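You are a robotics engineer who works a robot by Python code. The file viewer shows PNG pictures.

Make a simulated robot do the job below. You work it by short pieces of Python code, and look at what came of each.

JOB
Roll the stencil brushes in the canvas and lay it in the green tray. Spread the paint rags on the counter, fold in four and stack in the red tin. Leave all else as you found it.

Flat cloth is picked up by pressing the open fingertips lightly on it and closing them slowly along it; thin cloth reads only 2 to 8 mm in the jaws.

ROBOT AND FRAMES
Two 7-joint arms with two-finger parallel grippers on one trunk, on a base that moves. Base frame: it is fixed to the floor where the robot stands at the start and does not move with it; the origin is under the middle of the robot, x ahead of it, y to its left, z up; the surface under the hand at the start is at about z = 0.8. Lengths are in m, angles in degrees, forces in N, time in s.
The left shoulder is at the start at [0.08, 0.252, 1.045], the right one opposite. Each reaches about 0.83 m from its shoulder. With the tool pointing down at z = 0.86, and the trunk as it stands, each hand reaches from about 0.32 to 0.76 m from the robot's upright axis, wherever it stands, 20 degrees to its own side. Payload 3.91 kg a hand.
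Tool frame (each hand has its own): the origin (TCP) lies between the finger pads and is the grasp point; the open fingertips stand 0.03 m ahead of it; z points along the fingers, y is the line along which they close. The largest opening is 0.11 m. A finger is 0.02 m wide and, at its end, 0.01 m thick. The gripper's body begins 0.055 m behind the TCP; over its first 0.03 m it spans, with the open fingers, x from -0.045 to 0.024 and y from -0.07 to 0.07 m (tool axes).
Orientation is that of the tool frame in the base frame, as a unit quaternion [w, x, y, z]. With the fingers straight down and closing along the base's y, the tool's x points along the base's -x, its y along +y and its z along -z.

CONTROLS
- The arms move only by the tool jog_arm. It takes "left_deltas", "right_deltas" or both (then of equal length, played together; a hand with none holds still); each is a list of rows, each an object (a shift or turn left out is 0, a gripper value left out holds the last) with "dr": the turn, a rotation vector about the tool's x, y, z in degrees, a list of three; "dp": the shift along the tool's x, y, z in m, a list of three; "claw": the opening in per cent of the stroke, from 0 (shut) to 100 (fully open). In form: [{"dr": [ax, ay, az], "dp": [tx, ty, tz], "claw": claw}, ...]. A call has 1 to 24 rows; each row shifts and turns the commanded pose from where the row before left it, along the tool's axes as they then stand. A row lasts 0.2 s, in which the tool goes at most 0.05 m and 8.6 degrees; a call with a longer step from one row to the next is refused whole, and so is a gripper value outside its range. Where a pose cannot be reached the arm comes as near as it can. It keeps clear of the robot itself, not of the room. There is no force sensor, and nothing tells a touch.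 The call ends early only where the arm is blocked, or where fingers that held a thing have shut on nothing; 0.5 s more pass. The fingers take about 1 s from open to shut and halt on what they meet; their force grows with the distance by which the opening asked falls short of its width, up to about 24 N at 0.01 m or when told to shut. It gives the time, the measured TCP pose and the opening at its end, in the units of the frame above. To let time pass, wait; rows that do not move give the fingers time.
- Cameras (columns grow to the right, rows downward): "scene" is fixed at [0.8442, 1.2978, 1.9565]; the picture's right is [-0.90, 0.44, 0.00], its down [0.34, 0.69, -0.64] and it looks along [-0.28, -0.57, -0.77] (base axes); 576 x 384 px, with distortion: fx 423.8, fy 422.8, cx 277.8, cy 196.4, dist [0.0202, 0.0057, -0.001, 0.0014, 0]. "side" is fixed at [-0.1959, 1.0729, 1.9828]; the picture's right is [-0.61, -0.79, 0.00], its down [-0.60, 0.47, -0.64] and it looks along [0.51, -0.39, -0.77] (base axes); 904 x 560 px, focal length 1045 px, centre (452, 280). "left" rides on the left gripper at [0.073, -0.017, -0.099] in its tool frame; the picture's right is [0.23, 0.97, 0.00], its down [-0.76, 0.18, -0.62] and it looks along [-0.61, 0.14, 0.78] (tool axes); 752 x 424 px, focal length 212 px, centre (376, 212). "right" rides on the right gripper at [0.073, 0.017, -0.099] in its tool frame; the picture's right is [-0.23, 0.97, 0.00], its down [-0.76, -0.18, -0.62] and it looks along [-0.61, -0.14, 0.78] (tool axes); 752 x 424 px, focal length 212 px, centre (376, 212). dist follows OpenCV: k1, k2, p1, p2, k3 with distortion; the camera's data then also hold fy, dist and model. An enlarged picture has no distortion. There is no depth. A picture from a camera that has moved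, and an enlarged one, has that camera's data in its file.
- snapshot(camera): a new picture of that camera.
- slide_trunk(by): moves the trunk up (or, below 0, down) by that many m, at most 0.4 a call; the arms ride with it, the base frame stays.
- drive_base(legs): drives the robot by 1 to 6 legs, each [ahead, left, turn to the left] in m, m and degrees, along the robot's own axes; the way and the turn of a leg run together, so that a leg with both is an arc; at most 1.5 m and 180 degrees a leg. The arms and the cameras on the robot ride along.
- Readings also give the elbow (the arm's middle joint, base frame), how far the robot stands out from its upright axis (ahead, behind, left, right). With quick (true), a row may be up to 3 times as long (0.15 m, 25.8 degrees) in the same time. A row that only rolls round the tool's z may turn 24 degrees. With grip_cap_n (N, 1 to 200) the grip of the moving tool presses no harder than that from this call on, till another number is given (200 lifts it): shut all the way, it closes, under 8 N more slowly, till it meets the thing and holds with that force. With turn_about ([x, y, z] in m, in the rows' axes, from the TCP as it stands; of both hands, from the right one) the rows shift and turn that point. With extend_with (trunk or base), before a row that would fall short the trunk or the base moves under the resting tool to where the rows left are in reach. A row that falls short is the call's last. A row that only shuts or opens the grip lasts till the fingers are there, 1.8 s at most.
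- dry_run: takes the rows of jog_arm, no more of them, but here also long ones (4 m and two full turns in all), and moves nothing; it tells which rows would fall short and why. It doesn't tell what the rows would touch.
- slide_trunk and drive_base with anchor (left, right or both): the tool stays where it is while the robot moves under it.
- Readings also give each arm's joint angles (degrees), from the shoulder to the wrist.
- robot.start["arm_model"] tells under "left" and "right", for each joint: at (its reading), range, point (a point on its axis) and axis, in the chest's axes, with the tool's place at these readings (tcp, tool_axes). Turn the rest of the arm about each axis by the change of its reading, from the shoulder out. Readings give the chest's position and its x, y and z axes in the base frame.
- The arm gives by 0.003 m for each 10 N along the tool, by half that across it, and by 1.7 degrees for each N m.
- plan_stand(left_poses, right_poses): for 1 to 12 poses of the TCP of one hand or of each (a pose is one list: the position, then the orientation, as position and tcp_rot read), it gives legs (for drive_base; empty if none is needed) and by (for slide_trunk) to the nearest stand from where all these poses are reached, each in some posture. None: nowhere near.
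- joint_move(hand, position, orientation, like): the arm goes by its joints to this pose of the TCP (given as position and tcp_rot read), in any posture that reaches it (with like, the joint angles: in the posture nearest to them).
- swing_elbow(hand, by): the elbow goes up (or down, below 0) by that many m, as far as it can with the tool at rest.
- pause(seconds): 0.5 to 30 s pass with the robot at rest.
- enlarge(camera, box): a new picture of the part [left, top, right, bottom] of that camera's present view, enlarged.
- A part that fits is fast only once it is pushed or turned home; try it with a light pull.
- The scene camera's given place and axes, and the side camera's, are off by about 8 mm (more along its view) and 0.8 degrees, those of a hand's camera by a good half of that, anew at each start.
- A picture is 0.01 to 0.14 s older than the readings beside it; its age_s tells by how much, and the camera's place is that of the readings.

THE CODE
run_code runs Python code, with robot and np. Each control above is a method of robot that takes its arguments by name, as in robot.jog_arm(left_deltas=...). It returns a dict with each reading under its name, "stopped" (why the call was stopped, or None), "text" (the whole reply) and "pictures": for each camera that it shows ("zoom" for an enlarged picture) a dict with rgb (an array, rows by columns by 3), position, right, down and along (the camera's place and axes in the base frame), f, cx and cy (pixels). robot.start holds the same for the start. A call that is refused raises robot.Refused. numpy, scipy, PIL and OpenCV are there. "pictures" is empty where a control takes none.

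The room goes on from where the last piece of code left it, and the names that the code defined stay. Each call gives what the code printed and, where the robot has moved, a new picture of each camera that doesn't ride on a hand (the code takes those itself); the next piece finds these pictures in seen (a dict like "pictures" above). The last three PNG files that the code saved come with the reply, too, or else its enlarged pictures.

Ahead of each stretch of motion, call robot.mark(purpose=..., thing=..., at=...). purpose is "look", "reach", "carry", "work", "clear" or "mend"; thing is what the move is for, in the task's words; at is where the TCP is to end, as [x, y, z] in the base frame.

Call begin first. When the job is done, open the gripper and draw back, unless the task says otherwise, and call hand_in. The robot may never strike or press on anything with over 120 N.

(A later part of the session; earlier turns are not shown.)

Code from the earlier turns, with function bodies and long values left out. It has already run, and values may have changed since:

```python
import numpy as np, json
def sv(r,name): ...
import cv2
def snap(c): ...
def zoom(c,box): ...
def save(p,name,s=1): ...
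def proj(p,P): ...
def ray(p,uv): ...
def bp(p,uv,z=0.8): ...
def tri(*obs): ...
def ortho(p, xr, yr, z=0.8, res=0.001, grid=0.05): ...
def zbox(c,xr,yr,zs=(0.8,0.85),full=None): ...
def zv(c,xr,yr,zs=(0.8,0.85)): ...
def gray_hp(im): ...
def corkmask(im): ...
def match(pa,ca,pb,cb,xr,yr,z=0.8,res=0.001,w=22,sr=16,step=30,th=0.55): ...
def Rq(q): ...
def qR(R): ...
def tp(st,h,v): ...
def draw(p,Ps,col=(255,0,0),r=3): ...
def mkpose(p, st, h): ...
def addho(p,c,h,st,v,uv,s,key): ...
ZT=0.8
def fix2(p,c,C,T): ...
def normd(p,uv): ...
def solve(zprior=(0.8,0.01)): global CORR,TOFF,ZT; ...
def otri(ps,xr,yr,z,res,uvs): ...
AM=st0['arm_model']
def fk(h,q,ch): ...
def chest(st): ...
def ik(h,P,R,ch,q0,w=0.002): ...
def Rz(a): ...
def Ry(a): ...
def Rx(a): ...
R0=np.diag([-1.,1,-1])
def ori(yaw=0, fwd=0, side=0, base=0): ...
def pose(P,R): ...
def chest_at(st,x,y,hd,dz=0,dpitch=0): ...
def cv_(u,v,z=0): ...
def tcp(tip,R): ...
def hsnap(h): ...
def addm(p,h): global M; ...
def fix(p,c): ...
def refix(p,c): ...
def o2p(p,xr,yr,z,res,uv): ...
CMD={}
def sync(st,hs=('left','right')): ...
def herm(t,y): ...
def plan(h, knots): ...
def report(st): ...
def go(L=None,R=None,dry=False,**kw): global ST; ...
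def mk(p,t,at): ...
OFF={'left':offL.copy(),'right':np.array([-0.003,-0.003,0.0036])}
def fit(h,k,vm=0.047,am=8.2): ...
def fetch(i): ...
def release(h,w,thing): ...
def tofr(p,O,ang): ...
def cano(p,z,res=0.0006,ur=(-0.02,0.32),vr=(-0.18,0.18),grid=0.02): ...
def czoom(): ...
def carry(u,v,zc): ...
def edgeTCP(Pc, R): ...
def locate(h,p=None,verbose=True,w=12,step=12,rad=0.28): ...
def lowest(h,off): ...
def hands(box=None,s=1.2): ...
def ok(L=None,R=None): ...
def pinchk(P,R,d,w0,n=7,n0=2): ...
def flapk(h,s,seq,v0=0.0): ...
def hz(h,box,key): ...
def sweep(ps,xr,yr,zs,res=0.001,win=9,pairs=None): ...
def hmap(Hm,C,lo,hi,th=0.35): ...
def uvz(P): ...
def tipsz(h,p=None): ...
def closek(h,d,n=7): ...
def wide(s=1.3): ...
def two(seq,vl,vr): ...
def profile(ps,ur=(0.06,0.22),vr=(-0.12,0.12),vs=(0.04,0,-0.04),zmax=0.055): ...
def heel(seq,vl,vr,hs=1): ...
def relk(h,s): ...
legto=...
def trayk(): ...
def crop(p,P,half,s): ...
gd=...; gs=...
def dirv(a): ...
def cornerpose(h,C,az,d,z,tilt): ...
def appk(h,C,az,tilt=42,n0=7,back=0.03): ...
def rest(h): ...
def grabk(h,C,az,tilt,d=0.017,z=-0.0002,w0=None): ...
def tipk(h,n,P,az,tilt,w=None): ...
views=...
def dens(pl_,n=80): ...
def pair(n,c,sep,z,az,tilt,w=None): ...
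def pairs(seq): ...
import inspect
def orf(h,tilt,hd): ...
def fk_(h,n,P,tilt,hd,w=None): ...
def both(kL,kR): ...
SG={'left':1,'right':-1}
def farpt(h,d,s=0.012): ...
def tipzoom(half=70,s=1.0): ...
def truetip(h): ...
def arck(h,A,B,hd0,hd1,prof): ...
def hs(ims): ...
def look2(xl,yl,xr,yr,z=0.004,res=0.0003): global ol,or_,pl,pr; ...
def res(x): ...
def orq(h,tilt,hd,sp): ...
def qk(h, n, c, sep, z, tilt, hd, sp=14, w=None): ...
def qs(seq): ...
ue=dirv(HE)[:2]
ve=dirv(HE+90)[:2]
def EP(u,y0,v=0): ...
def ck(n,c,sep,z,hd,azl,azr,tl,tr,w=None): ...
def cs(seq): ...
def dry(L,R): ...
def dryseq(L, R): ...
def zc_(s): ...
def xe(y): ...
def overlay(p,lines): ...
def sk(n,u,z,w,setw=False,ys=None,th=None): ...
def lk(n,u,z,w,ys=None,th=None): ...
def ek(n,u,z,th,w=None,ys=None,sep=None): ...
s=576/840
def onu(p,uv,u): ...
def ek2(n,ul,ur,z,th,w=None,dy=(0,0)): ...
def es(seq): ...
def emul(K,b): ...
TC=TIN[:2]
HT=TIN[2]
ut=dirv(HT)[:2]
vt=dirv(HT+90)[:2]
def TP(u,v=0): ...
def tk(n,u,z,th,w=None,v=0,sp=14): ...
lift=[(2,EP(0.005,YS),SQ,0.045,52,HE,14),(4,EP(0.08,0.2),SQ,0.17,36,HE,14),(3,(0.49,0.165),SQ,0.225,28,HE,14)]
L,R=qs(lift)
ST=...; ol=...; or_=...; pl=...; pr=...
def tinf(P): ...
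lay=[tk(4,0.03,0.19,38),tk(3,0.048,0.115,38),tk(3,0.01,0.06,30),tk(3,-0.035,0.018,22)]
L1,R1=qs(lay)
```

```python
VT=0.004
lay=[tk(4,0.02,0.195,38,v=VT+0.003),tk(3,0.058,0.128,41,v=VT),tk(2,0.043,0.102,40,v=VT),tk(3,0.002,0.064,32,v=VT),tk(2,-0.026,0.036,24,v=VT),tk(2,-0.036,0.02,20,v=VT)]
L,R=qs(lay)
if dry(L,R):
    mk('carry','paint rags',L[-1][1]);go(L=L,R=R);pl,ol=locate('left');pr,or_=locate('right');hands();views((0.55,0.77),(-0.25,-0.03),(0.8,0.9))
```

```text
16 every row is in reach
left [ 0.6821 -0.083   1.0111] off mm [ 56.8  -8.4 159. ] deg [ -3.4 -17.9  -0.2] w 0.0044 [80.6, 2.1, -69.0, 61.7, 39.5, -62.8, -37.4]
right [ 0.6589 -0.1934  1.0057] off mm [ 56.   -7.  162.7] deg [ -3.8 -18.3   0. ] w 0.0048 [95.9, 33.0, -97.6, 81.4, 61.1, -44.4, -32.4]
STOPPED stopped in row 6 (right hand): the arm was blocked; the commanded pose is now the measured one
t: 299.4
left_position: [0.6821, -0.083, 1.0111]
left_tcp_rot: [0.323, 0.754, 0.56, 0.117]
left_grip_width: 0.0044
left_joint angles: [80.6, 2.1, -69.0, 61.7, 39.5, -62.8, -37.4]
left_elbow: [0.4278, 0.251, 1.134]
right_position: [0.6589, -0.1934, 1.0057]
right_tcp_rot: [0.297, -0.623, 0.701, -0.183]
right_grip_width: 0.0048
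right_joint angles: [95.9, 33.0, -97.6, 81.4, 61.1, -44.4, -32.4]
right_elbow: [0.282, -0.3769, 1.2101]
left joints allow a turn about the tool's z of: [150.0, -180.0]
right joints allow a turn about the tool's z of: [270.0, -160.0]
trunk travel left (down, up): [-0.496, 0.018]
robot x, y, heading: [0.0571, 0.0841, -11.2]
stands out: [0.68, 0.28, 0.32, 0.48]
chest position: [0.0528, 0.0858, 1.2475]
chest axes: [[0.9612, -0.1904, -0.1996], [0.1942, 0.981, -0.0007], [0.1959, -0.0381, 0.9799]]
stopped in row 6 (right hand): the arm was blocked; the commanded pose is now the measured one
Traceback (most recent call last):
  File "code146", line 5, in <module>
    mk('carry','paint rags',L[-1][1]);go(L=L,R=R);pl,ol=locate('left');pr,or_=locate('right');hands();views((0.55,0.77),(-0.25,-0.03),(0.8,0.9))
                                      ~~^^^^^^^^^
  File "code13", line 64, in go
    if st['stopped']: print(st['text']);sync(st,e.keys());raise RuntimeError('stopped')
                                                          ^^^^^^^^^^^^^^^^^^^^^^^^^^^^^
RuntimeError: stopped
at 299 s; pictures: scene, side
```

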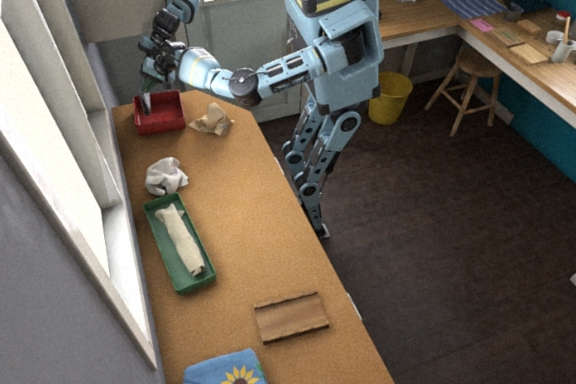

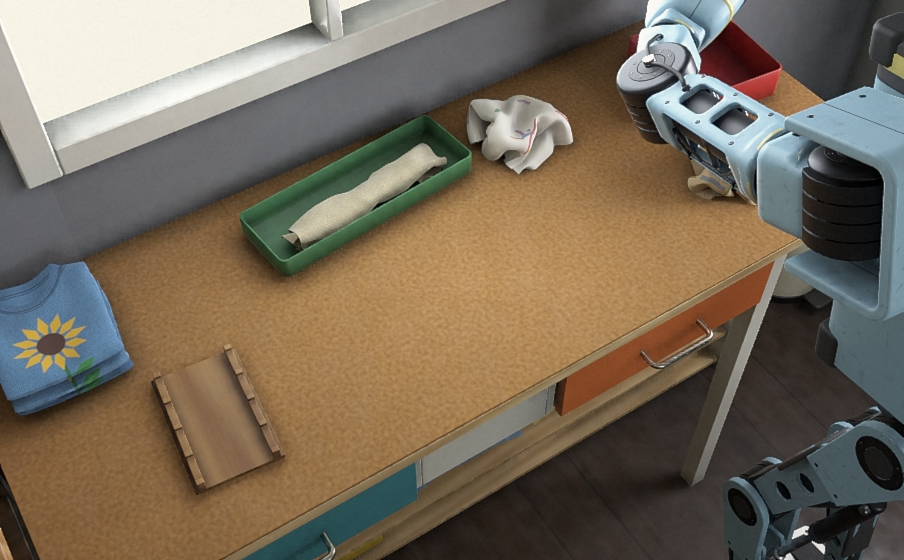

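```python
a=snap('scene');b=zoom('scene',[120,0,330,140]);save(hs([cv2.resize(a['rgb'],(840,560),interpolation=cv2.INTER_CUBIC),cv2.resize(b['rgb'],(840,560),interpolation=cv2.INTER_CUBIC)]),'g');hands()
print(proj(fix(a,'scene'),np.array([0.282,-0.377,1.21])))
save(robot.start['pictures']['scene']['rgb'],'o',2)
```

```text
[215.18757704 -25.40534616]
at 300 s; pictures: g.png, hands.png, o.png
```

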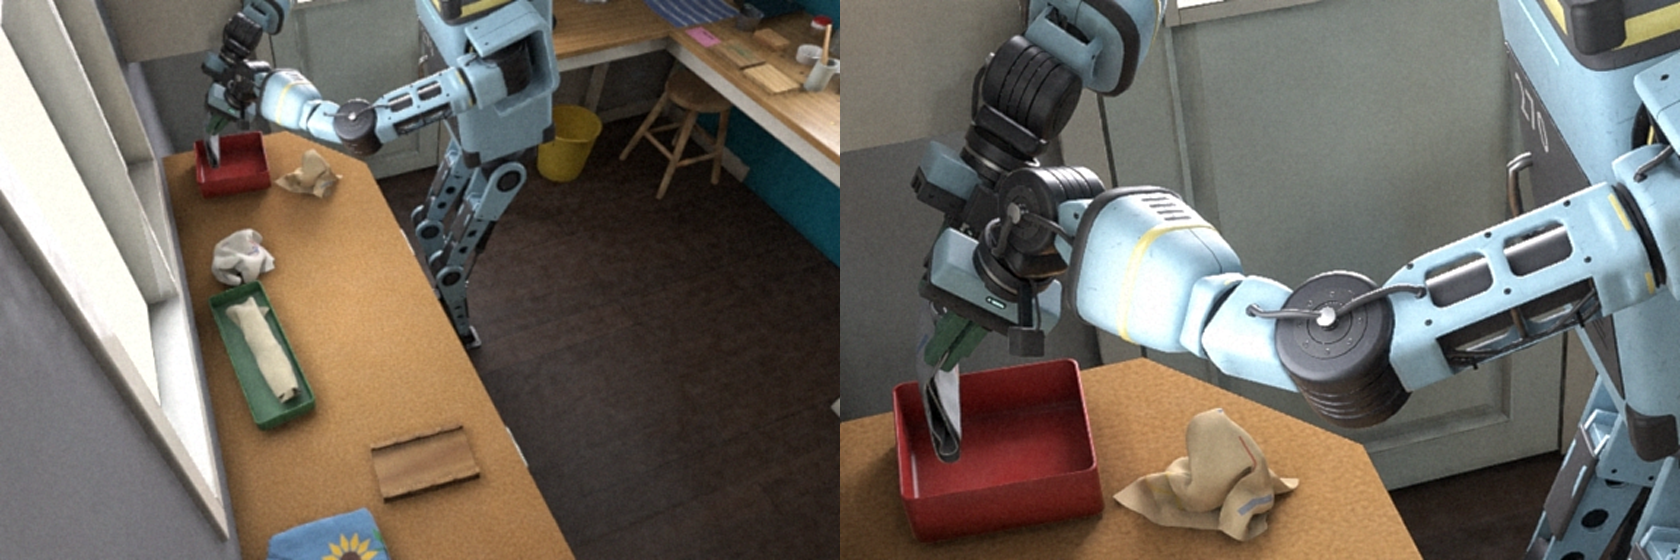

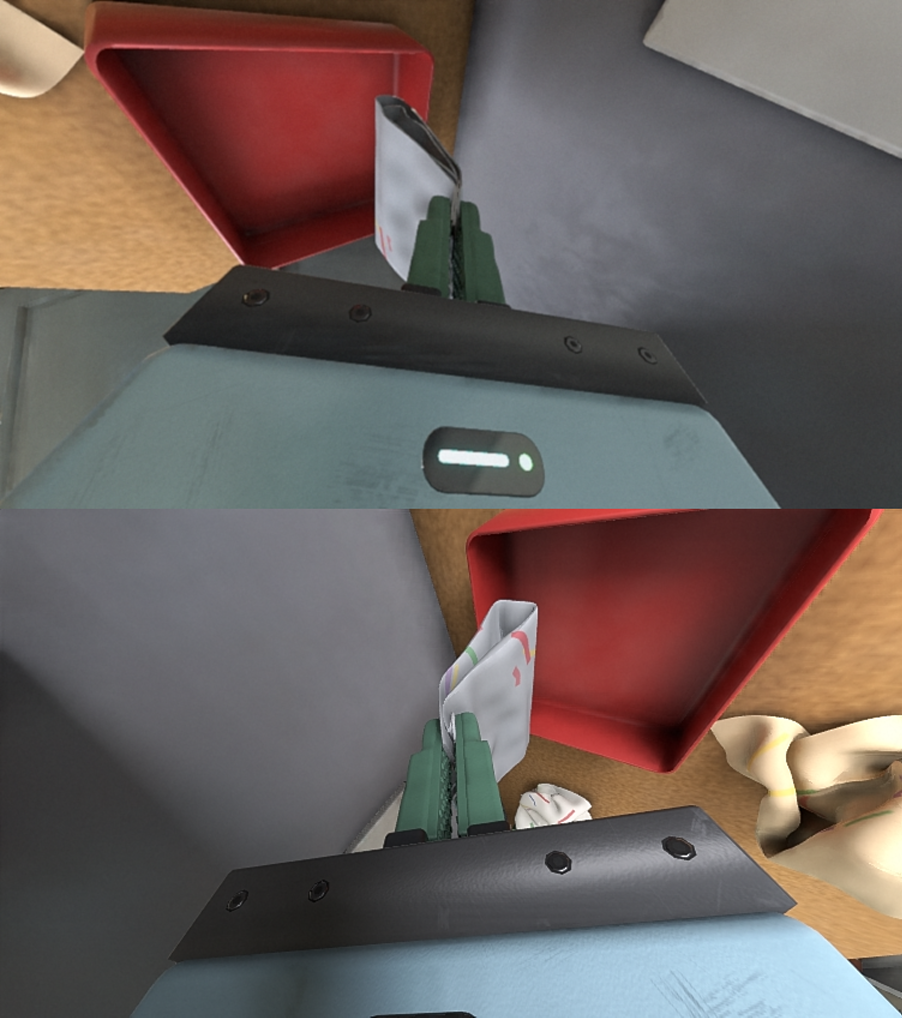

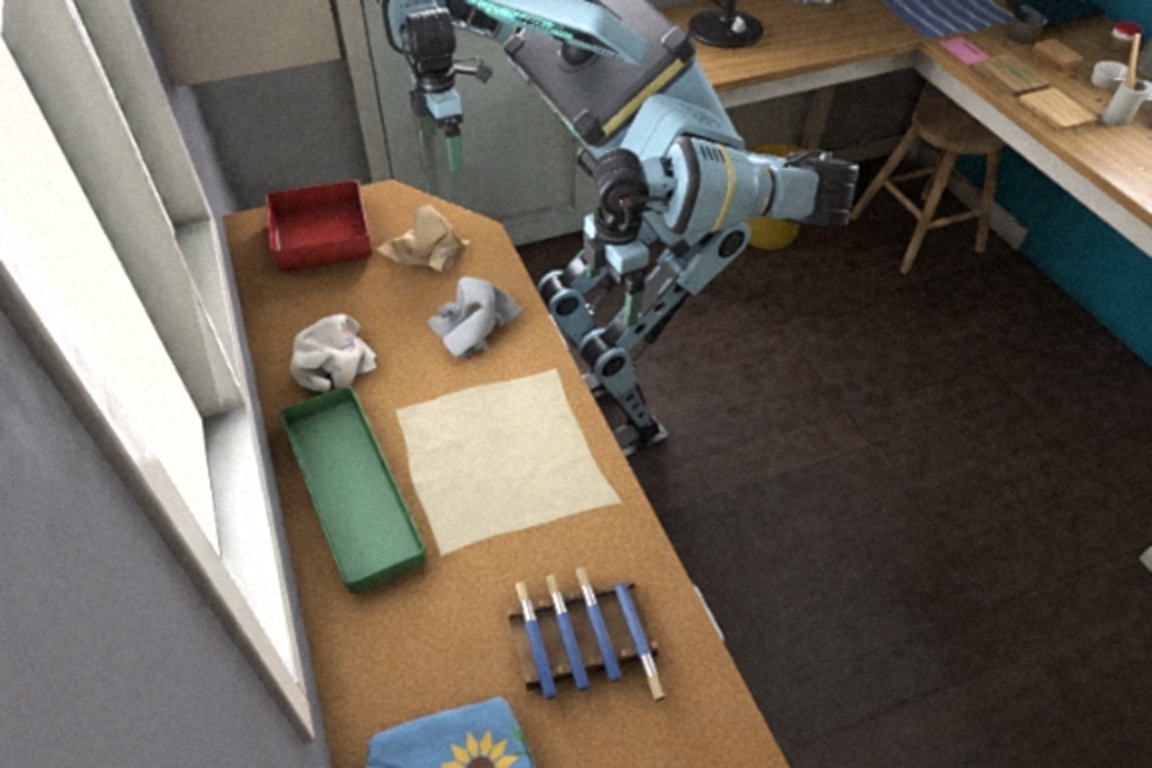

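```python
q=fix(snap('scene'),'scene')
for uv in[(256,122),(290,115),(300,113)]: print(bp(q,uv,0.0))
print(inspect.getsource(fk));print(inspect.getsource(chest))
print(robot.start['text'][:1500])
```

```text
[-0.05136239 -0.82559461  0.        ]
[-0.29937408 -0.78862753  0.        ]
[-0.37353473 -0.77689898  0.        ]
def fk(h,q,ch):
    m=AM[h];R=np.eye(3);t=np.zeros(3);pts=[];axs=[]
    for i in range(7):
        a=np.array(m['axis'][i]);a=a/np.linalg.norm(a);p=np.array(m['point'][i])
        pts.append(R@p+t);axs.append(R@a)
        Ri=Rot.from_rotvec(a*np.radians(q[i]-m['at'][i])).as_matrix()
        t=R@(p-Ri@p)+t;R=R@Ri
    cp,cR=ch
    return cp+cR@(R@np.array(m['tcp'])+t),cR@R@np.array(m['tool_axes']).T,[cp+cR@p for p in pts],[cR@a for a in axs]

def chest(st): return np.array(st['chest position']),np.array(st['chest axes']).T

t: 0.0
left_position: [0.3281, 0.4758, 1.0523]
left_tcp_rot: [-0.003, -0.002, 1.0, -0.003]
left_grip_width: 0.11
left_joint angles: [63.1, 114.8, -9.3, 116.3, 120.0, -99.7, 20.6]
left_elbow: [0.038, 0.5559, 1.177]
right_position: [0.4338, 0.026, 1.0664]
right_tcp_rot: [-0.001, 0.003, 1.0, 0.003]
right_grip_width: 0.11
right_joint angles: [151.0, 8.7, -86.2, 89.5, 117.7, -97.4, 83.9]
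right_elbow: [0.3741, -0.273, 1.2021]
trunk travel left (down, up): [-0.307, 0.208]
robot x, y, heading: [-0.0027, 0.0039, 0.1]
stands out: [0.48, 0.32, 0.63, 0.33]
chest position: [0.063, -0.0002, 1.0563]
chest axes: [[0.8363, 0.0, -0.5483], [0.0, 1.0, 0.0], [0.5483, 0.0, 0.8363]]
at 300 s; pictures: none, as the robot has not moved
```

```python
for h in SG:
    print(h,AM[h]['range']);P,R,pts,axs=fk(h,ST[h+'_joint angles'],chest(ST));print(np.round(pts,3).tolist())
for h in SG: print(h,tinf(truetip(h)))
tipzoom(70)
a=zoom('side',[560,0,904,213]);save(a['rgb'],'g')
```

```text
left [[-66.0, 170.0], [-23.0, 147.0], [-147.0, 147.0], [2.0, 144.0], [-164.0, 164.0], [-115.0, 115.0], [-172.0, 172.0]]
[[0.107, 0.261, 1.243], [0.121, 0.329, 1.243], [0.213, 0.315, 1.208], [0.427, 0.252, 1.134], [0.493, 0.173, 1.132], [0.58, -0.015, 1.156], [0.609, -0.035, 1.114]]
right [[-66.0, 170.0], [-23.0, 147.0], [-147.0, 147.0], [2.0, 144.0], [-164.0, 164.0], [-115.0, 115.0], [-172.0, 172.0]]
[[0.037, -0.097, 1.244], [0.023, -0.165, 1.244], [0.094, -0.235, 1.236], [0.281, -0.376, 1.211], [0.375, -0.34, 1.19], [0.537, -0.215, 1.149], [0.572, -0.208, 1.108]]
left [0.0293 0.0568 0.1834]
right [ 0.0285 -0.041   0.1873]
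at 300 s; pictures: tips.png, g.png
```

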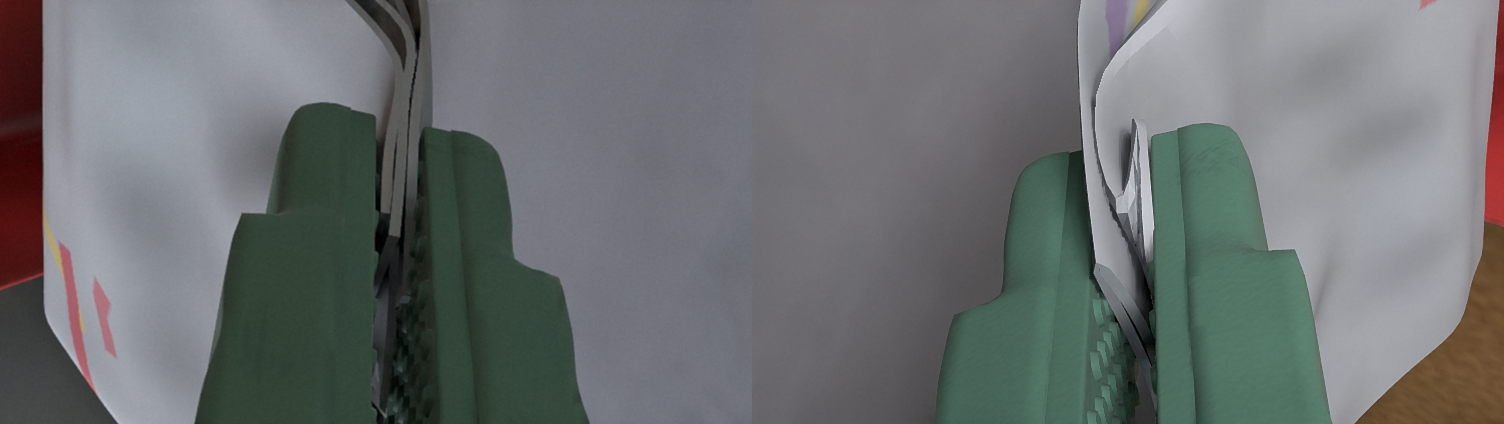

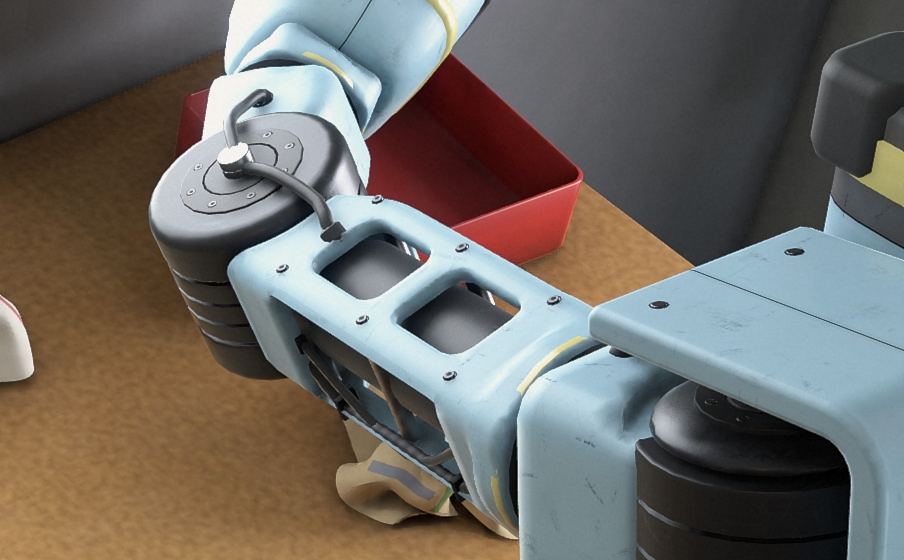

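```python
SQ=0.098
L,R=qs([tk(5,0.05,0.15,41,v=VT)])
if dry(L,R):
    mk('carry','paint rags',L[-1][1]);go(L=L,R=R);print(ST['right_elbow'],ST['left_elbow']);pl,ol=locate('left');pr,or_=locate('right');hands();views((0.55,0.77),(-0.25,-0.03),(0.8,0.95))
```

```text
5 every row is in reach
left [ 0.6973 -0.0898  0.9833] off mm [-3.2  0.9  6.5] deg [0.  0.3 0. ] w 0.0044 [79.0, -0.5, -69.8, 54.7, 36.7, -55.9, -38.4]
right [ 0.6641 -0.1979  0.9781] off mm [-14.2   3.6  10.4] deg [0.4 0.1 0.3] w 0.0048 [92.4, 32.7, -97.4, 79.3, 56.4, -40.4, -31.3]
STOPPED stopped in row 5 (right hand): the arm was blocked; the commanded pose is now the measured one
t: 302.0
left_position: [0.6973, -0.0898, 0.9833]
left_tcp_rot: [0.34, 0.748, 0.555, 0.129]
left_grip_width: 0.0044
left_joint angles: [79.0, -0.5, -69.8, 54.7, 36.7, -55.9, -38.4]
left_elbow: [0.422, 0.2371, 1.125]
right_position: [0.6641, -0.1979, 0.9781]
right_tcp_rot: [0.31, -0.621, 0.693, -0.193]
right_grip_width: 0.0048
right_joint angles: [92.4, 32.7, -97.4, 79.3, 56.4, -40.4, -31.3]
right_elbow: [0.2821, -0.375, 1.192]
left joints allow a turn about the tool's z of: [150.0, -170.0]
right joints allow a turn about the tool's z of: [270.0, -180.0]
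trunk travel left (down, up): [-0.496, 0.018]
robot x, y, heading: [0.0556, 0.0886, -11.2]
stands out: [0.69, 0.28, 0.31, 0.48]
chest position: [0.0528, 0.085, 1.2474]
chest axes: [[0.9613, -0.1891, -0.2006], [0.193, 0.9812, -0.0002], [0.1969, -0.0386, 0.9797]]
stopped in row 5 (right hand): the arm was blocked; the commanded pose is now the measured one
Traceback (most recent call last):
  File "code150", line 4, in <module>
    mk('carry','paint rags',L[-1][1]);go(L=L,R=R);print(ST['right_elbow'],ST['left_elbow']);pl,ol=locate('left');pr,or_=locate('right');hands();views((0.55,0.77),(-0.25,-0.03),(0.8,0.95))
                                      ~~^^^^^^^^^
  File "code13", line 64, in go
    if st['stopped']: print(st['text']);sync(st,e.keys());raise RuntimeError('stopped')
                                                          ^^^^^^^^^^^^^^^^^^^^^^^^^^^^^
RuntimeError: stopped
at 302 s; pictures: scene, side
```

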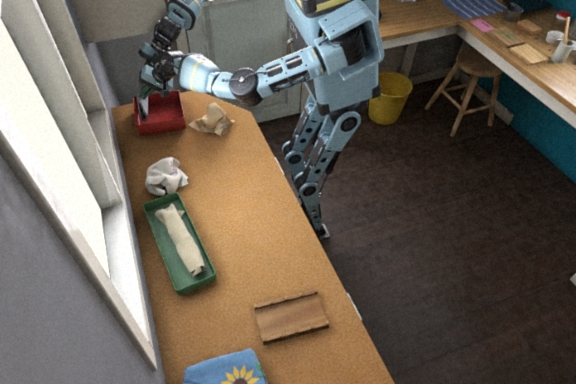

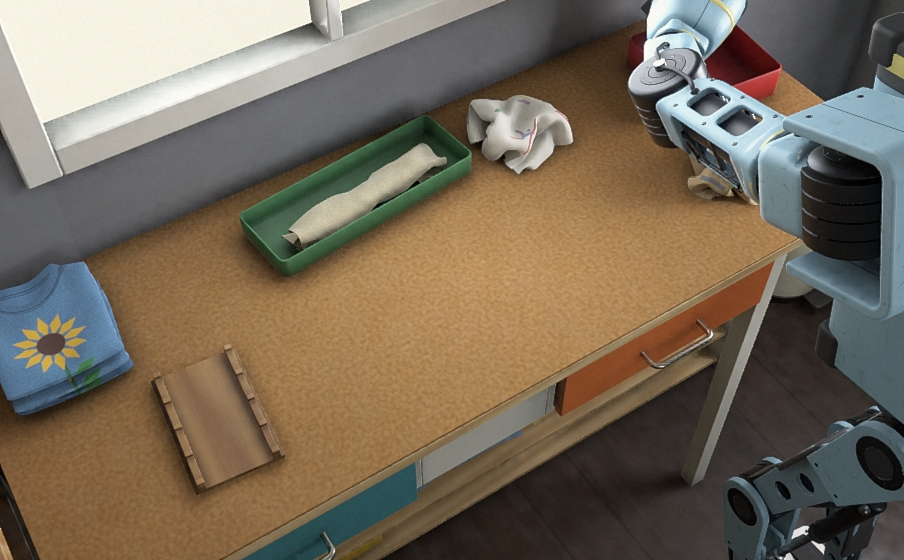

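```python
pl=hsnap('left');pr=hsnap('right')
for p in(pl,pr): print(np.round(p['position'],3),np.round(p['along'],2),[np.round(proj(p,np.array(P))) for P in((0.282,-0.375,1.19),(0.35,-0.43,1.19),(0.35,-0.45,0.9))],[(np.array(P)-p['position'])@np.array(p['along']) for P in[(0.35,-0.43,1.19)]])
save(np.vstack([pl['rgb'],pr['rgb']]),'hands',1.3)
sp_=robot.start['pictures'];print(sp_.keys())
save(np.vstack([sp_[k]['rgb'] for k in('left','right') if k in sp_]),'o',1.3) if 'left' in sp_ else None
b=zoom('scene',[130,0,280,100]);save(b['rgb'],'g',2)
```

```text
[0.654 0.017 1.032] [ 0.34 -0.86 -0.37] [array([ 61., 886.]), array([208., 669.]), array([163., 386.])] [np.float64(0.22501353)]
[ 0.583 -0.279  1.026] [ 0.65  0.67 -0.37] [array([321., 123.]), array([367., 157.]), array([204., 348.])] [np.float64(-0.3123188999999999)]
dict_keys(['scene', 'right', 'left', 'side'])
at 302 s; pictures: hands.png, o.png, g.png
```

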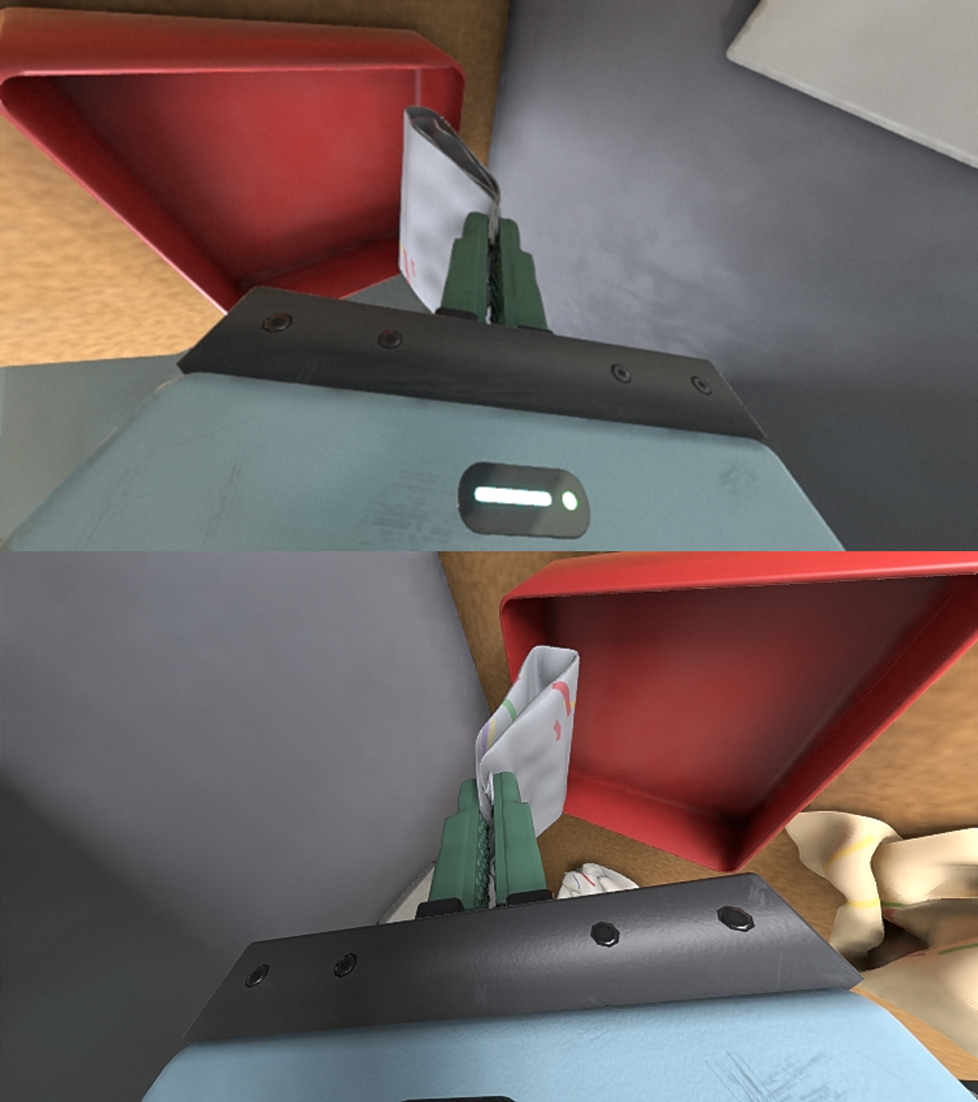

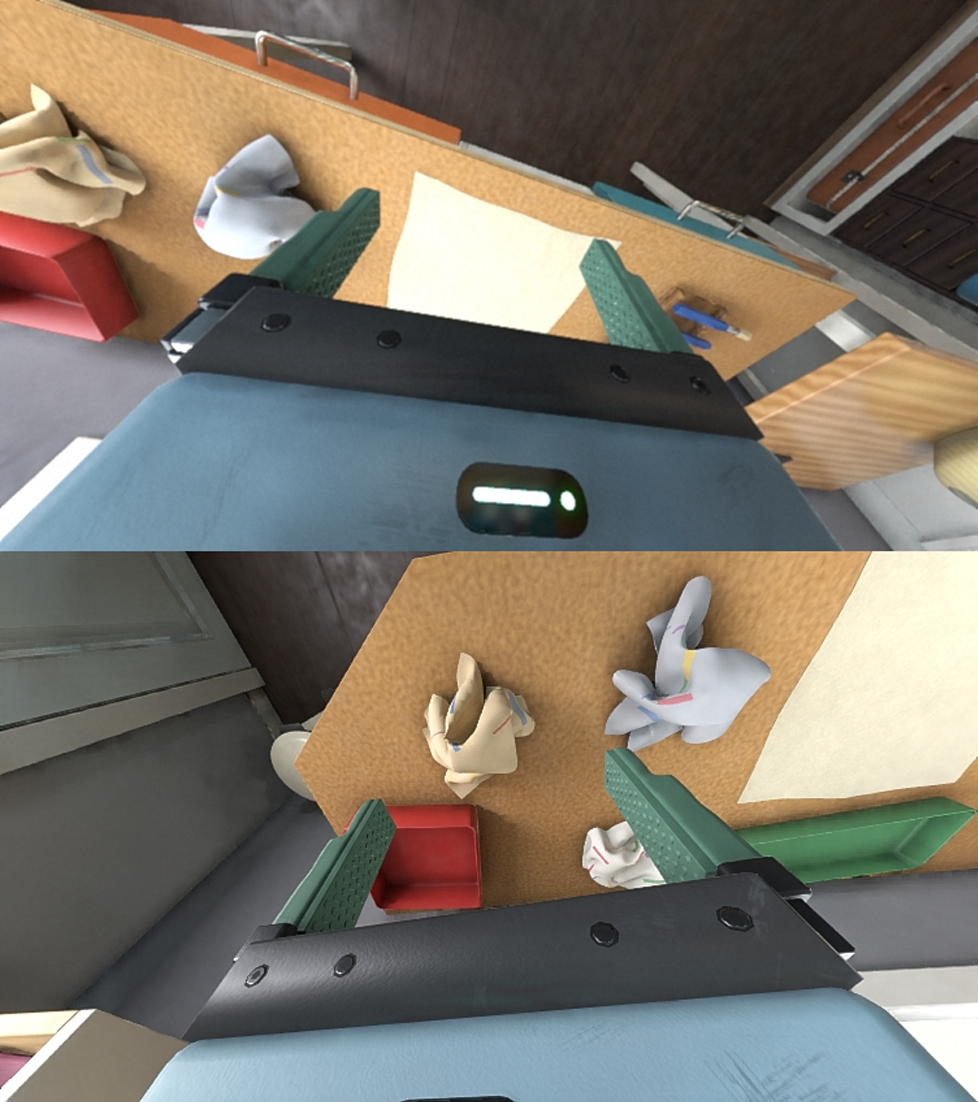

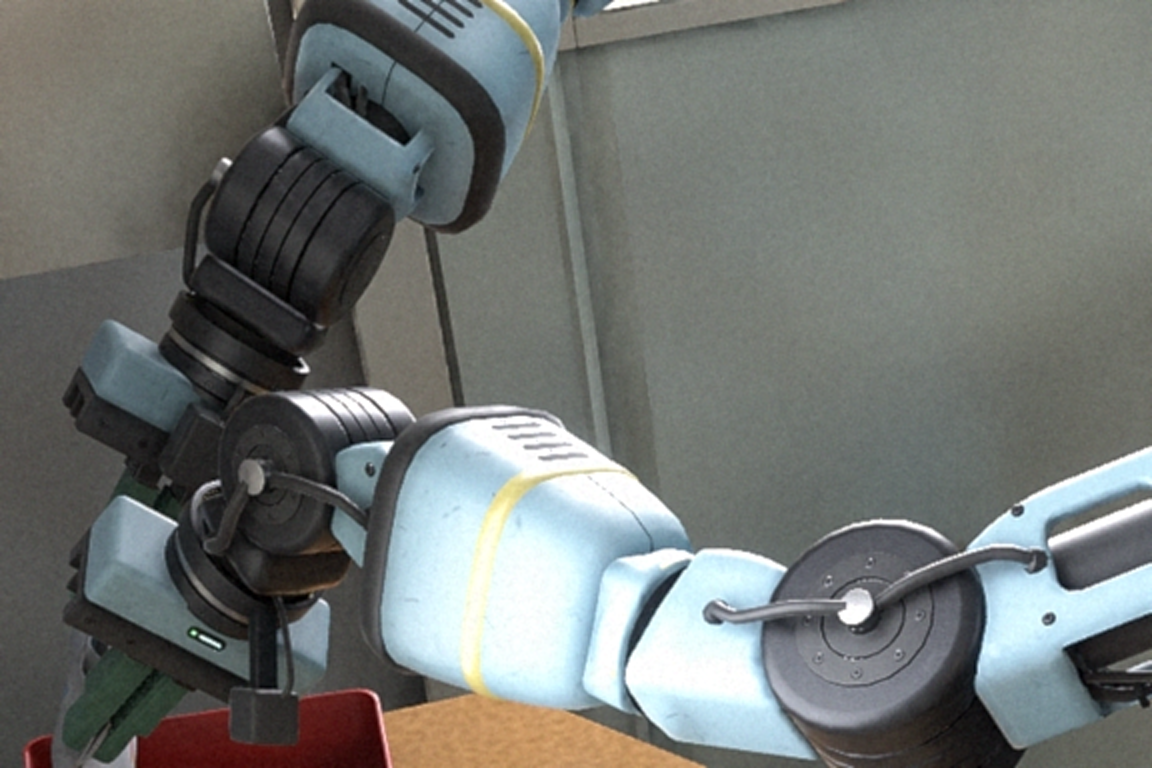

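```python
a=fix(sp_['scene'],'scene');b=sp_['right']
print(tri((a,(172.5,31.5)),(b,(92/1.3,(1010-551)/1.3))))
print(tri((a,(88,42)),(b,(182/1.3,(1040-551)/1.3))))
im=b['rgb'][300:424,0:220];save(im,'o',5)
save(sp_['scene']['rgb'][0:70,70:210],'g',7)
```

```text
(array([ 0.51199515, -0.27133164,  1.08820723]), [0.0066, 0.0066])
(array([ 0.806104  , -0.57137605,  0.99375317]), [0.036, 0.036])
at 302 s; pictures: o.png, g.png
```

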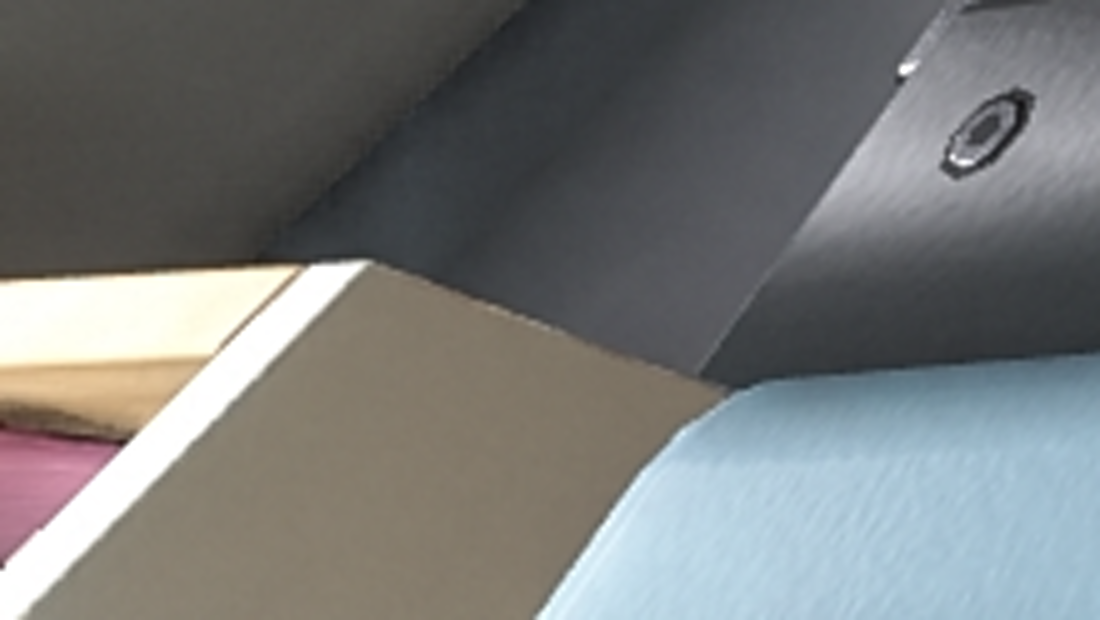

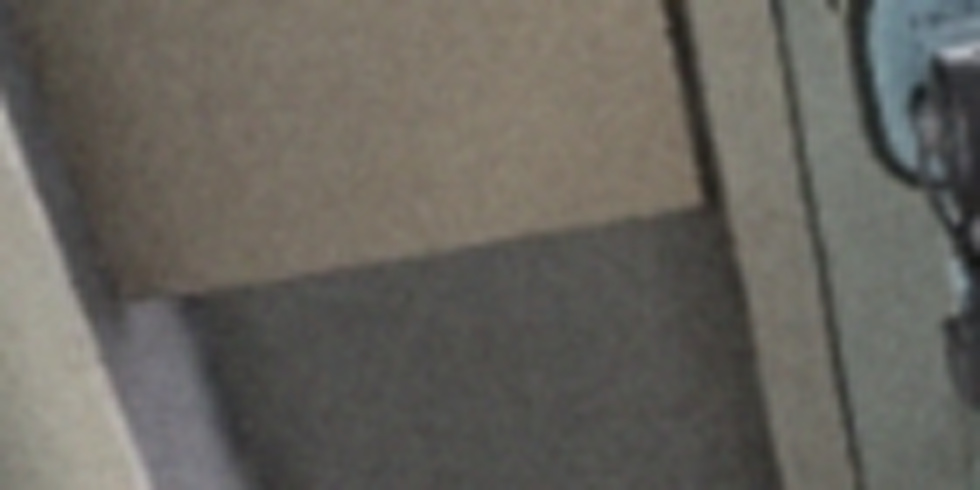

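```python
P,e=tri((a,(170.7,29.3)),(b,(74,352.4)));print(P,e);SH=P.copy()
print('back corner',bp(a,(87.5,43),SH[2]))
def shelfd(p):
    d=np.array(p)-SH;u=d[:2]@ue;v=d[:2]@ve
    return np.linalg.norm([max(-u,0),max(v,0),max(-d[2],0)])
def clear(q,ch=None):
    P,R,pts,axs=fk('right',q,ch or chest(ST))
    seg=lambda A,B:min(shelfd(A+(B-A)*t) for t in np.linspace(0,1,15))
    cam=P+R@np.array([0.073,0.017,-0.099])
    return np.round([seg(pts[3],pts[5]),seg(pts[5],P),shelfd(cam)],3)
print(clear(ST['right_joint angles']),clear([95.9,33.0,-97.6,81.4,61.1,-44.4,-32.4]))
for h in SG: print(h,tinf(truetip(h)))
def tk2(n,u,z,th,v=0,dh=0,spl=14,spr=14,w=None):
    return [qk(h,n,TP(u,v),SQ,z,th,HT+dh,sp,w) for h,sp in(('left',spl),('right',spr))]
def ts(seq):
    k=[tk2(*a) for a in seq];return both([a[0] for a in k],[a[1] for a in k])
for dh,spr in((0,14),(0,4),(-6,6)):
  for q0 in(ST['right_joint angles'],[80,12,-125,79,40,-50,0],[65,10,-135,79,20,-50,20]):
    _,P,R,_=tk2(1,0.058,0.128,41,VT,dh,20,spr)[1];q,err,el=ik('right',P,R,chest(ST),q0);print(dh,spr,np.round(q),np.round(el,3),clear(q))
```

```text
[ 0.51630394 -0.28203125  1.08842322] [0.0026, 0.0026]
back corner [ 0.82445387 -0.31307573  1.08842322]
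[0.043 0.063 0.063] [0.047 0.069 0.036]
left [0.0466 0.0532 0.1565]
right [ 0.0353 -0.0441  0.1604]
0 14 [ 90.  28. -98.  69.  58. -36. -35.] [ 0.292 -0.352  1.175] [0.034 0.062 0.095]
0 14 [ 102.   24. -122.   69.   65.  -24.  -23.] [ 0.31  -0.336  1.23 ] [0.036 0.062 0.095]
0 14 [ 111.   16. -142.   69.   68.  -13.   -8.] [ 0.326 -0.304  1.272] [0.042 0.062 0.095]
0 4 [  91.   24. -100.   69.   49.  -46.  -25.] [ 0.306 -0.333  1.179] [0.061 0.1   0.087]
0 4 [ 100.   21. -118.   69.   56.  -38.  -15.] [ 0.319 -0.321  1.223] [0.062 0.1   0.087]
0 4 [ 106.   18. -129.   69.   60.  -33.   -9.] [ 0.327 -0.306  1.249] [0.066 0.1   0.087]
-6 6 [ 90.  24. -99.  71.  46. -50. -18.] [ 0.306 -0.332  1.176] [0.068 0.108 0.092]
-6 6 [ 100.   21. -116.   71.   53.  -42.   -9.] [ 0.318 -0.321  1.22 ] [0.069 0.108 0.092]
-6 6 [ 105.   18. -126.   71.   56.  -37.   -3.] [ 0.325 -0.309  1.243] [0.071 0.108 0.092]
at 302 s; pictures: none, as the robot has not moved
```

```python
DH=-4;SL,SR=22,2
lay=[(4,0.042,0.158,41,VT+0.004,DH,SL,SR),(3,0.056,0.128,41,VT+0.002,DH,SL,SR),(2,0.043,0.102,40,VT+0.002,DH,SL,SR),(3,0.002,0.064,32,VT+0.004,DH,SL,SR),(2,-0.026,0.036,24,VT+0.005,DH,SL,SR),(2,-0.036,0.02,20,VT+0.005,DH,SL,SR)]
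L,R=ts(lay)
for q0 in(ST['right_joint angles'],[70,28,-65,79,35,-60,-30],[60,20,-40,79,20,-65,-30]):
    q=q0
    for k in R:
        q,err,el=ik('right',k[1],k[2],chest(ST),q);print(np.round(q),np.round(el,3),clear(q))
    print()
dry(L,R)
```

```text
[ 94.  25. -99.  77.  46. -57. -16.] [ 0.306 -0.338  1.195] [0.08  0.12  0.069]
[  91.   22. -100.   70.   45.  -52.  -18.] [ 0.311 -0.324  1.179] [0.075 0.12  0.091]
[  89.   23. -101.   71.   43.  -52.  -16.] [ 0.307 -0.325  1.167] [0.081 0.123 0.114]
[  87.   24. -101.   74.   49.  -54.  -18.] [ 0.301 -0.329  1.156] [0.089 0.131 0.139]
[  85.   23. -101.   72.   57.  -56.  -22.] [ 0.3   -0.327  1.148] [0.092 0.135 0.156]
[  84.   22. -101.   70.   62.  -56.  -26.] [ 0.301 -0.321  1.142] [0.092 0.138 0.167]

[ 75.  23. -69.  77.  31. -68. -32.] [ 0.286 -0.325  1.112] [0.087 0.12  0.069]
[ 74.  21. -69.  70.  30. -63. -34.] [ 0.289 -0.312  1.104] [0.082 0.12  0.091]
[ 72.  21. -70.  71.  29. -62. -32.] [ 0.282 -0.314  1.092] [0.088 0.123 0.114]
[ 69.  22. -71.  74.  34. -66. -33.] [ 0.272 -0.318  1.079] [0.101 0.131 0.139]
[ 68.  22. -70.  72.  40. -69. -35.] [ 0.269 -0.315  1.073] [0.107 0.135 0.156]
[ 67.  21. -70.  70.  44. -70. -38.] [ 0.27  -0.309  1.07 ] [0.109 0.138 0.167]

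[ 65.  18. -50.  77.  21. -73. -44.] [ 0.275 -0.296  1.066] [0.096 0.12  0.069]
[ 65.  16. -51.  70.  20. -68. -45.] [ 0.277 -0.285  1.062] [0.091 0.12  0.091]
[ 62.  16. -52.  71.  19. -67. -43.] [ 0.268 -0.286  1.05 ] [0.099 0.123 0.114]
[ 59.  17. -52.  74.  23. -72. -44.] [ 0.255 -0.289  1.036] [0.113 0.131 0.139]
[ 58.  17. -52.  72.  28. -76. -45.] [ 0.252 -0.286  1.031] [0.118 0.135 0.156]
[ 57.  16. -51.  70.  31. -77. -47.] [ 0.253 -0.281  1.03 ] [0.121 0.138 0.167]

16 every row is in reach
at 302 s; pictures: scene, side
```

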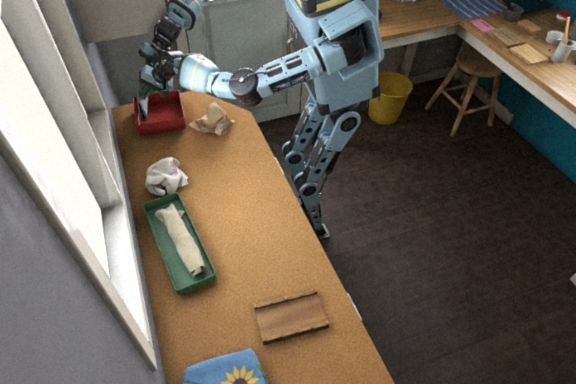

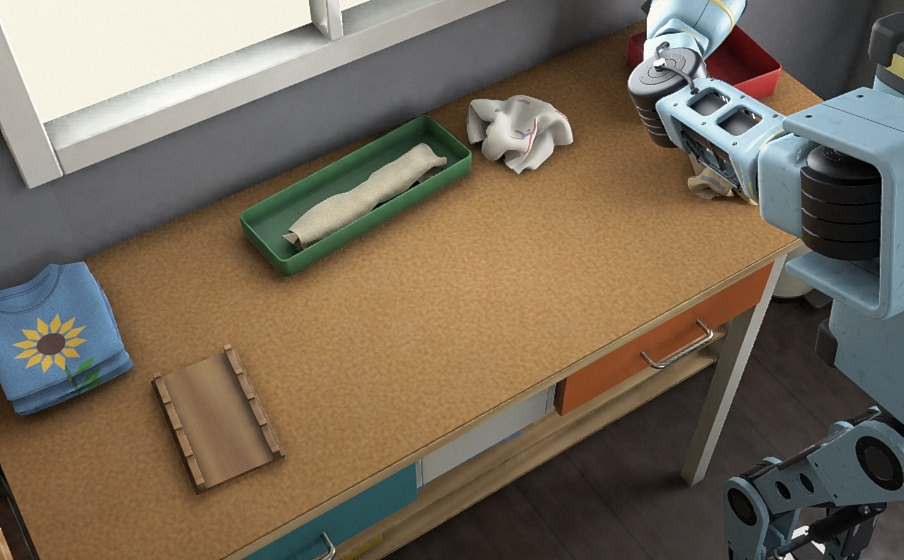

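```python
L,R=ts(lay[:1]);mk('mend','paint rags',L[-1][1]);go(L=L,R=R);print(clear(ST['right_joint angles']),ST['right_elbow'])
pl,ol=locate('left');pr,or_=locate('right');hands();views((0.55,0.77),(-0.25,-0.03),(0.8,0.95))
save(zoom('scene',[70,0,220,100])['rgb'],'o',1.5)
```

```text
left [ 0.6984 -0.0888  0.9838] off mm [-1.1 -7.7  0. ] deg [ 4.  -0.8  6.6] w 0.0044 [78.3, 1.1, -68.8, 56.1, 39.1, -53.5, -41.6]
right [ 0.6652 -0.197   0.9764] off mm [-3.7 -9.4  0.1] deg [ 6.1 -1.3  8.2] w 0.0048 [92.6, 30.7, -97.7, 79.3, 51.4, -45.7, -25.3]
STOPPED stopped in row 3 (right hand): the arm was blocked; the commanded pose is now the measured one
t: 303.1
left_position: [0.6984, -0.0888, 0.9838]
left_tcp_rot: [0.354, 0.755, 0.54, 0.11]
left_grip_width: 0.0044
left_joint angles: [78.3, 1.1, -68.8, 56.1, 39.1, -53.5, -41.6]
left_elbow: [0.422, 0.2469, 1.122]
right_position: [0.6652, -0.197, 0.9764]
right_tcp_rot: [0.282, -0.606, 0.711, -0.219]
right_grip_width: 0.0048
right_joint angles: [92.6, 30.7, -97.7, 79.3, 51.4, -45.7, -25.3]
right_elbow: [0.288, -0.3659, 1.1921]
left joints allow a turn about the tool's z of: [150.0, -180.0]
right joints allow a turn about the tool's z of: [270.0, -180.0]
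trunk travel left (down, up): [-0.496, 0.018]
robot x, y, heading: [0.0538, 0.0834, -11.0]
stands out: [0.7, 0.28, 0.32, 0.47]
chest position: [0.0537, 0.085, 1.2477]
chest axes: [[0.961, -0.1902, -0.2007], [0.1941, 0.981, -0.0004], [0.197, -0.0386, 0.9796]]
stopped in row 3 (right hand): the arm was blocked; the commanded pose is now the measured one
Traceback (most recent call last):
  File "code155", line 1, in <module>
    L,R=ts(lay[:1]);mk('mend','paint rags',L[-1][1]);go(L=L,R=R);print(clear(ST['right_joint angles']),ST['right_elbow'])
                                                     ~~^^^^^^^^^
  File "code13", line 64, in go
    if st['stopped']: print(st['text']);sync(st,e.keys());raise RuntimeError('stopped')
                                                          ^^^^^^^^^^^^^^^^^^^^^^^^^^^^^
RuntimeError: stopped
at 303 s; pictures: scene, side
```

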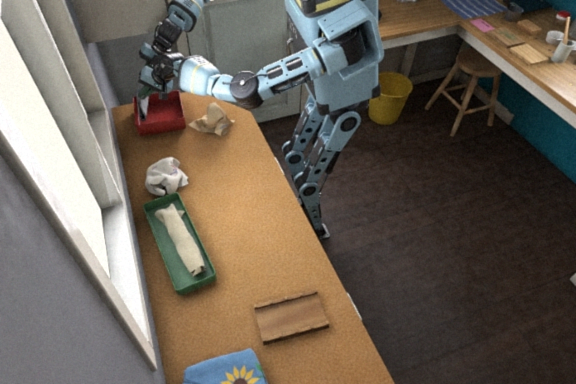

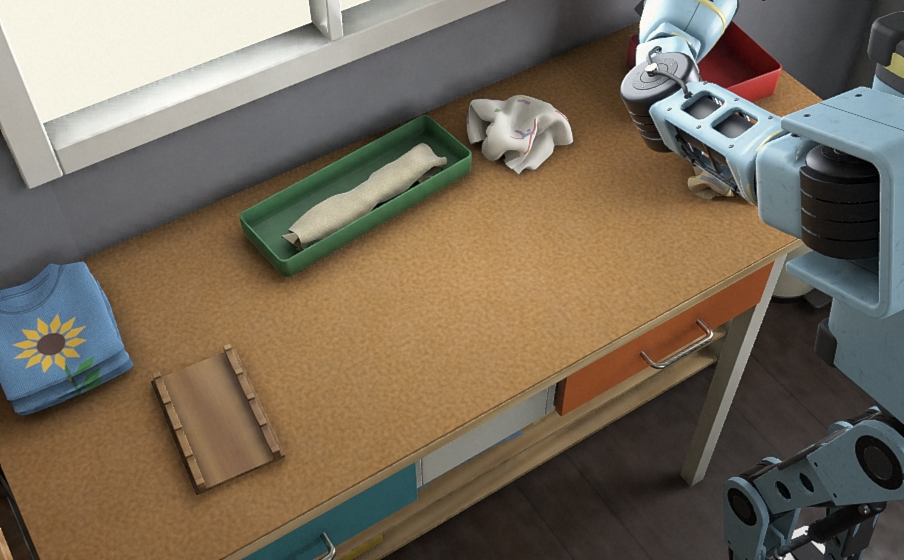

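```python
print(clear(ST['right_joint angles']))
P,R,pts,axs=fk('right',ST['right_joint angles'],chest(ST))
p=fix(zoom('scene',[130,0,230,66]),'scene');im=p['rgb'].copy()
for Q,col in[(SH,(255,0,0)),(SH+[0,0,0.05],(255,0,0)),(SH+[0,0,0.1],(255,0,0))]+[(pts[3]+(pts[5]-pts[3])*t,(0,255,0)) for t in np.linspace(0.4,1,7)]:
    q=proj(p,Q);cv2.circle(im,(int(q[0]),int(q[1])),3,col,-1)
save(im,'o',2);print(np.round(pts,3))
```

```text
[0.054 0.081 0.062]
[[ 0.038 -0.097  1.244]
 [ 0.024 -0.166  1.244]
 [ 0.097 -0.233  1.23 ]
 [ 0.287 -0.365  1.193]
 [ 0.38  -0.329  1.167]
 [ 0.539 -0.203  1.119]
 [ 0.576 -0.201  1.078]]
at 303 s; pictures: o.png
```

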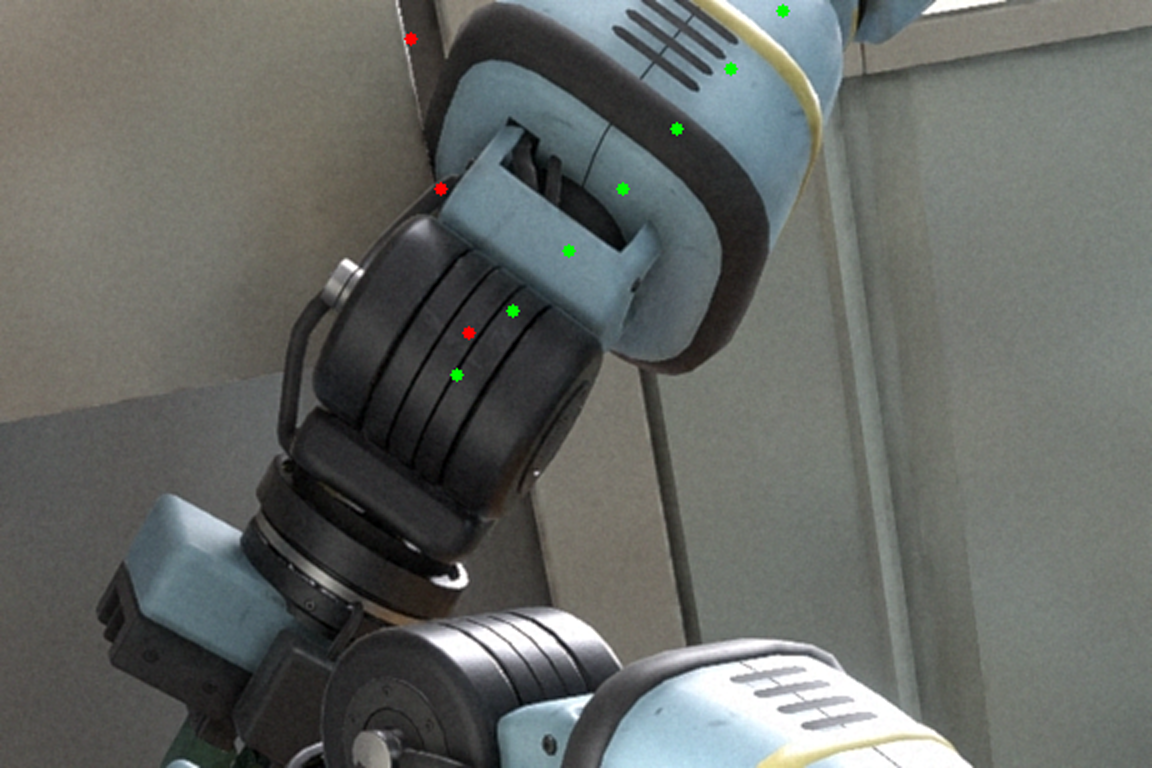

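```python
d=np.array([-0.05,0.018,0.0])
L=[(3,CMD['left'][0]+d,CMD['left'][1],None)];R=[(3,CMD['right'][0]+d,CMD['right'][1],None)]
mk('mend','paint rags',L[-1][1]);go(L=L,R=R);print(clear(ST['right_joint angles']),ST['right_elbow'],ST['robot x, y, heading'])
save(zoom('scene',[130,0,230,66])['rgb'],'o',1.5)
```

```text
left [ 0.6483 -0.0717  0.9832] off mm [-0.1 -0.9 -0.6] deg [ 0.   0.3 -0.5] w 0.0044 [74.2, 8.5, -69.6, 75.2, 34.0, -61.3, -33.1]
right [ 0.6151 -0.1817  0.9754] off mm [-0.1 -2.7 -1. ] deg [ 0.2  0.3 -0.2] w 0.0048 [91.4, 35.9, -97.2, 93.6, 43.8, -51.9, -16.0]
[0.089 0.096 0.067] [0.2671, -0.39, 1.189] [0.0536, 0.0832, -11.1]
at 305 s; pictures: scene, side, o.png
```

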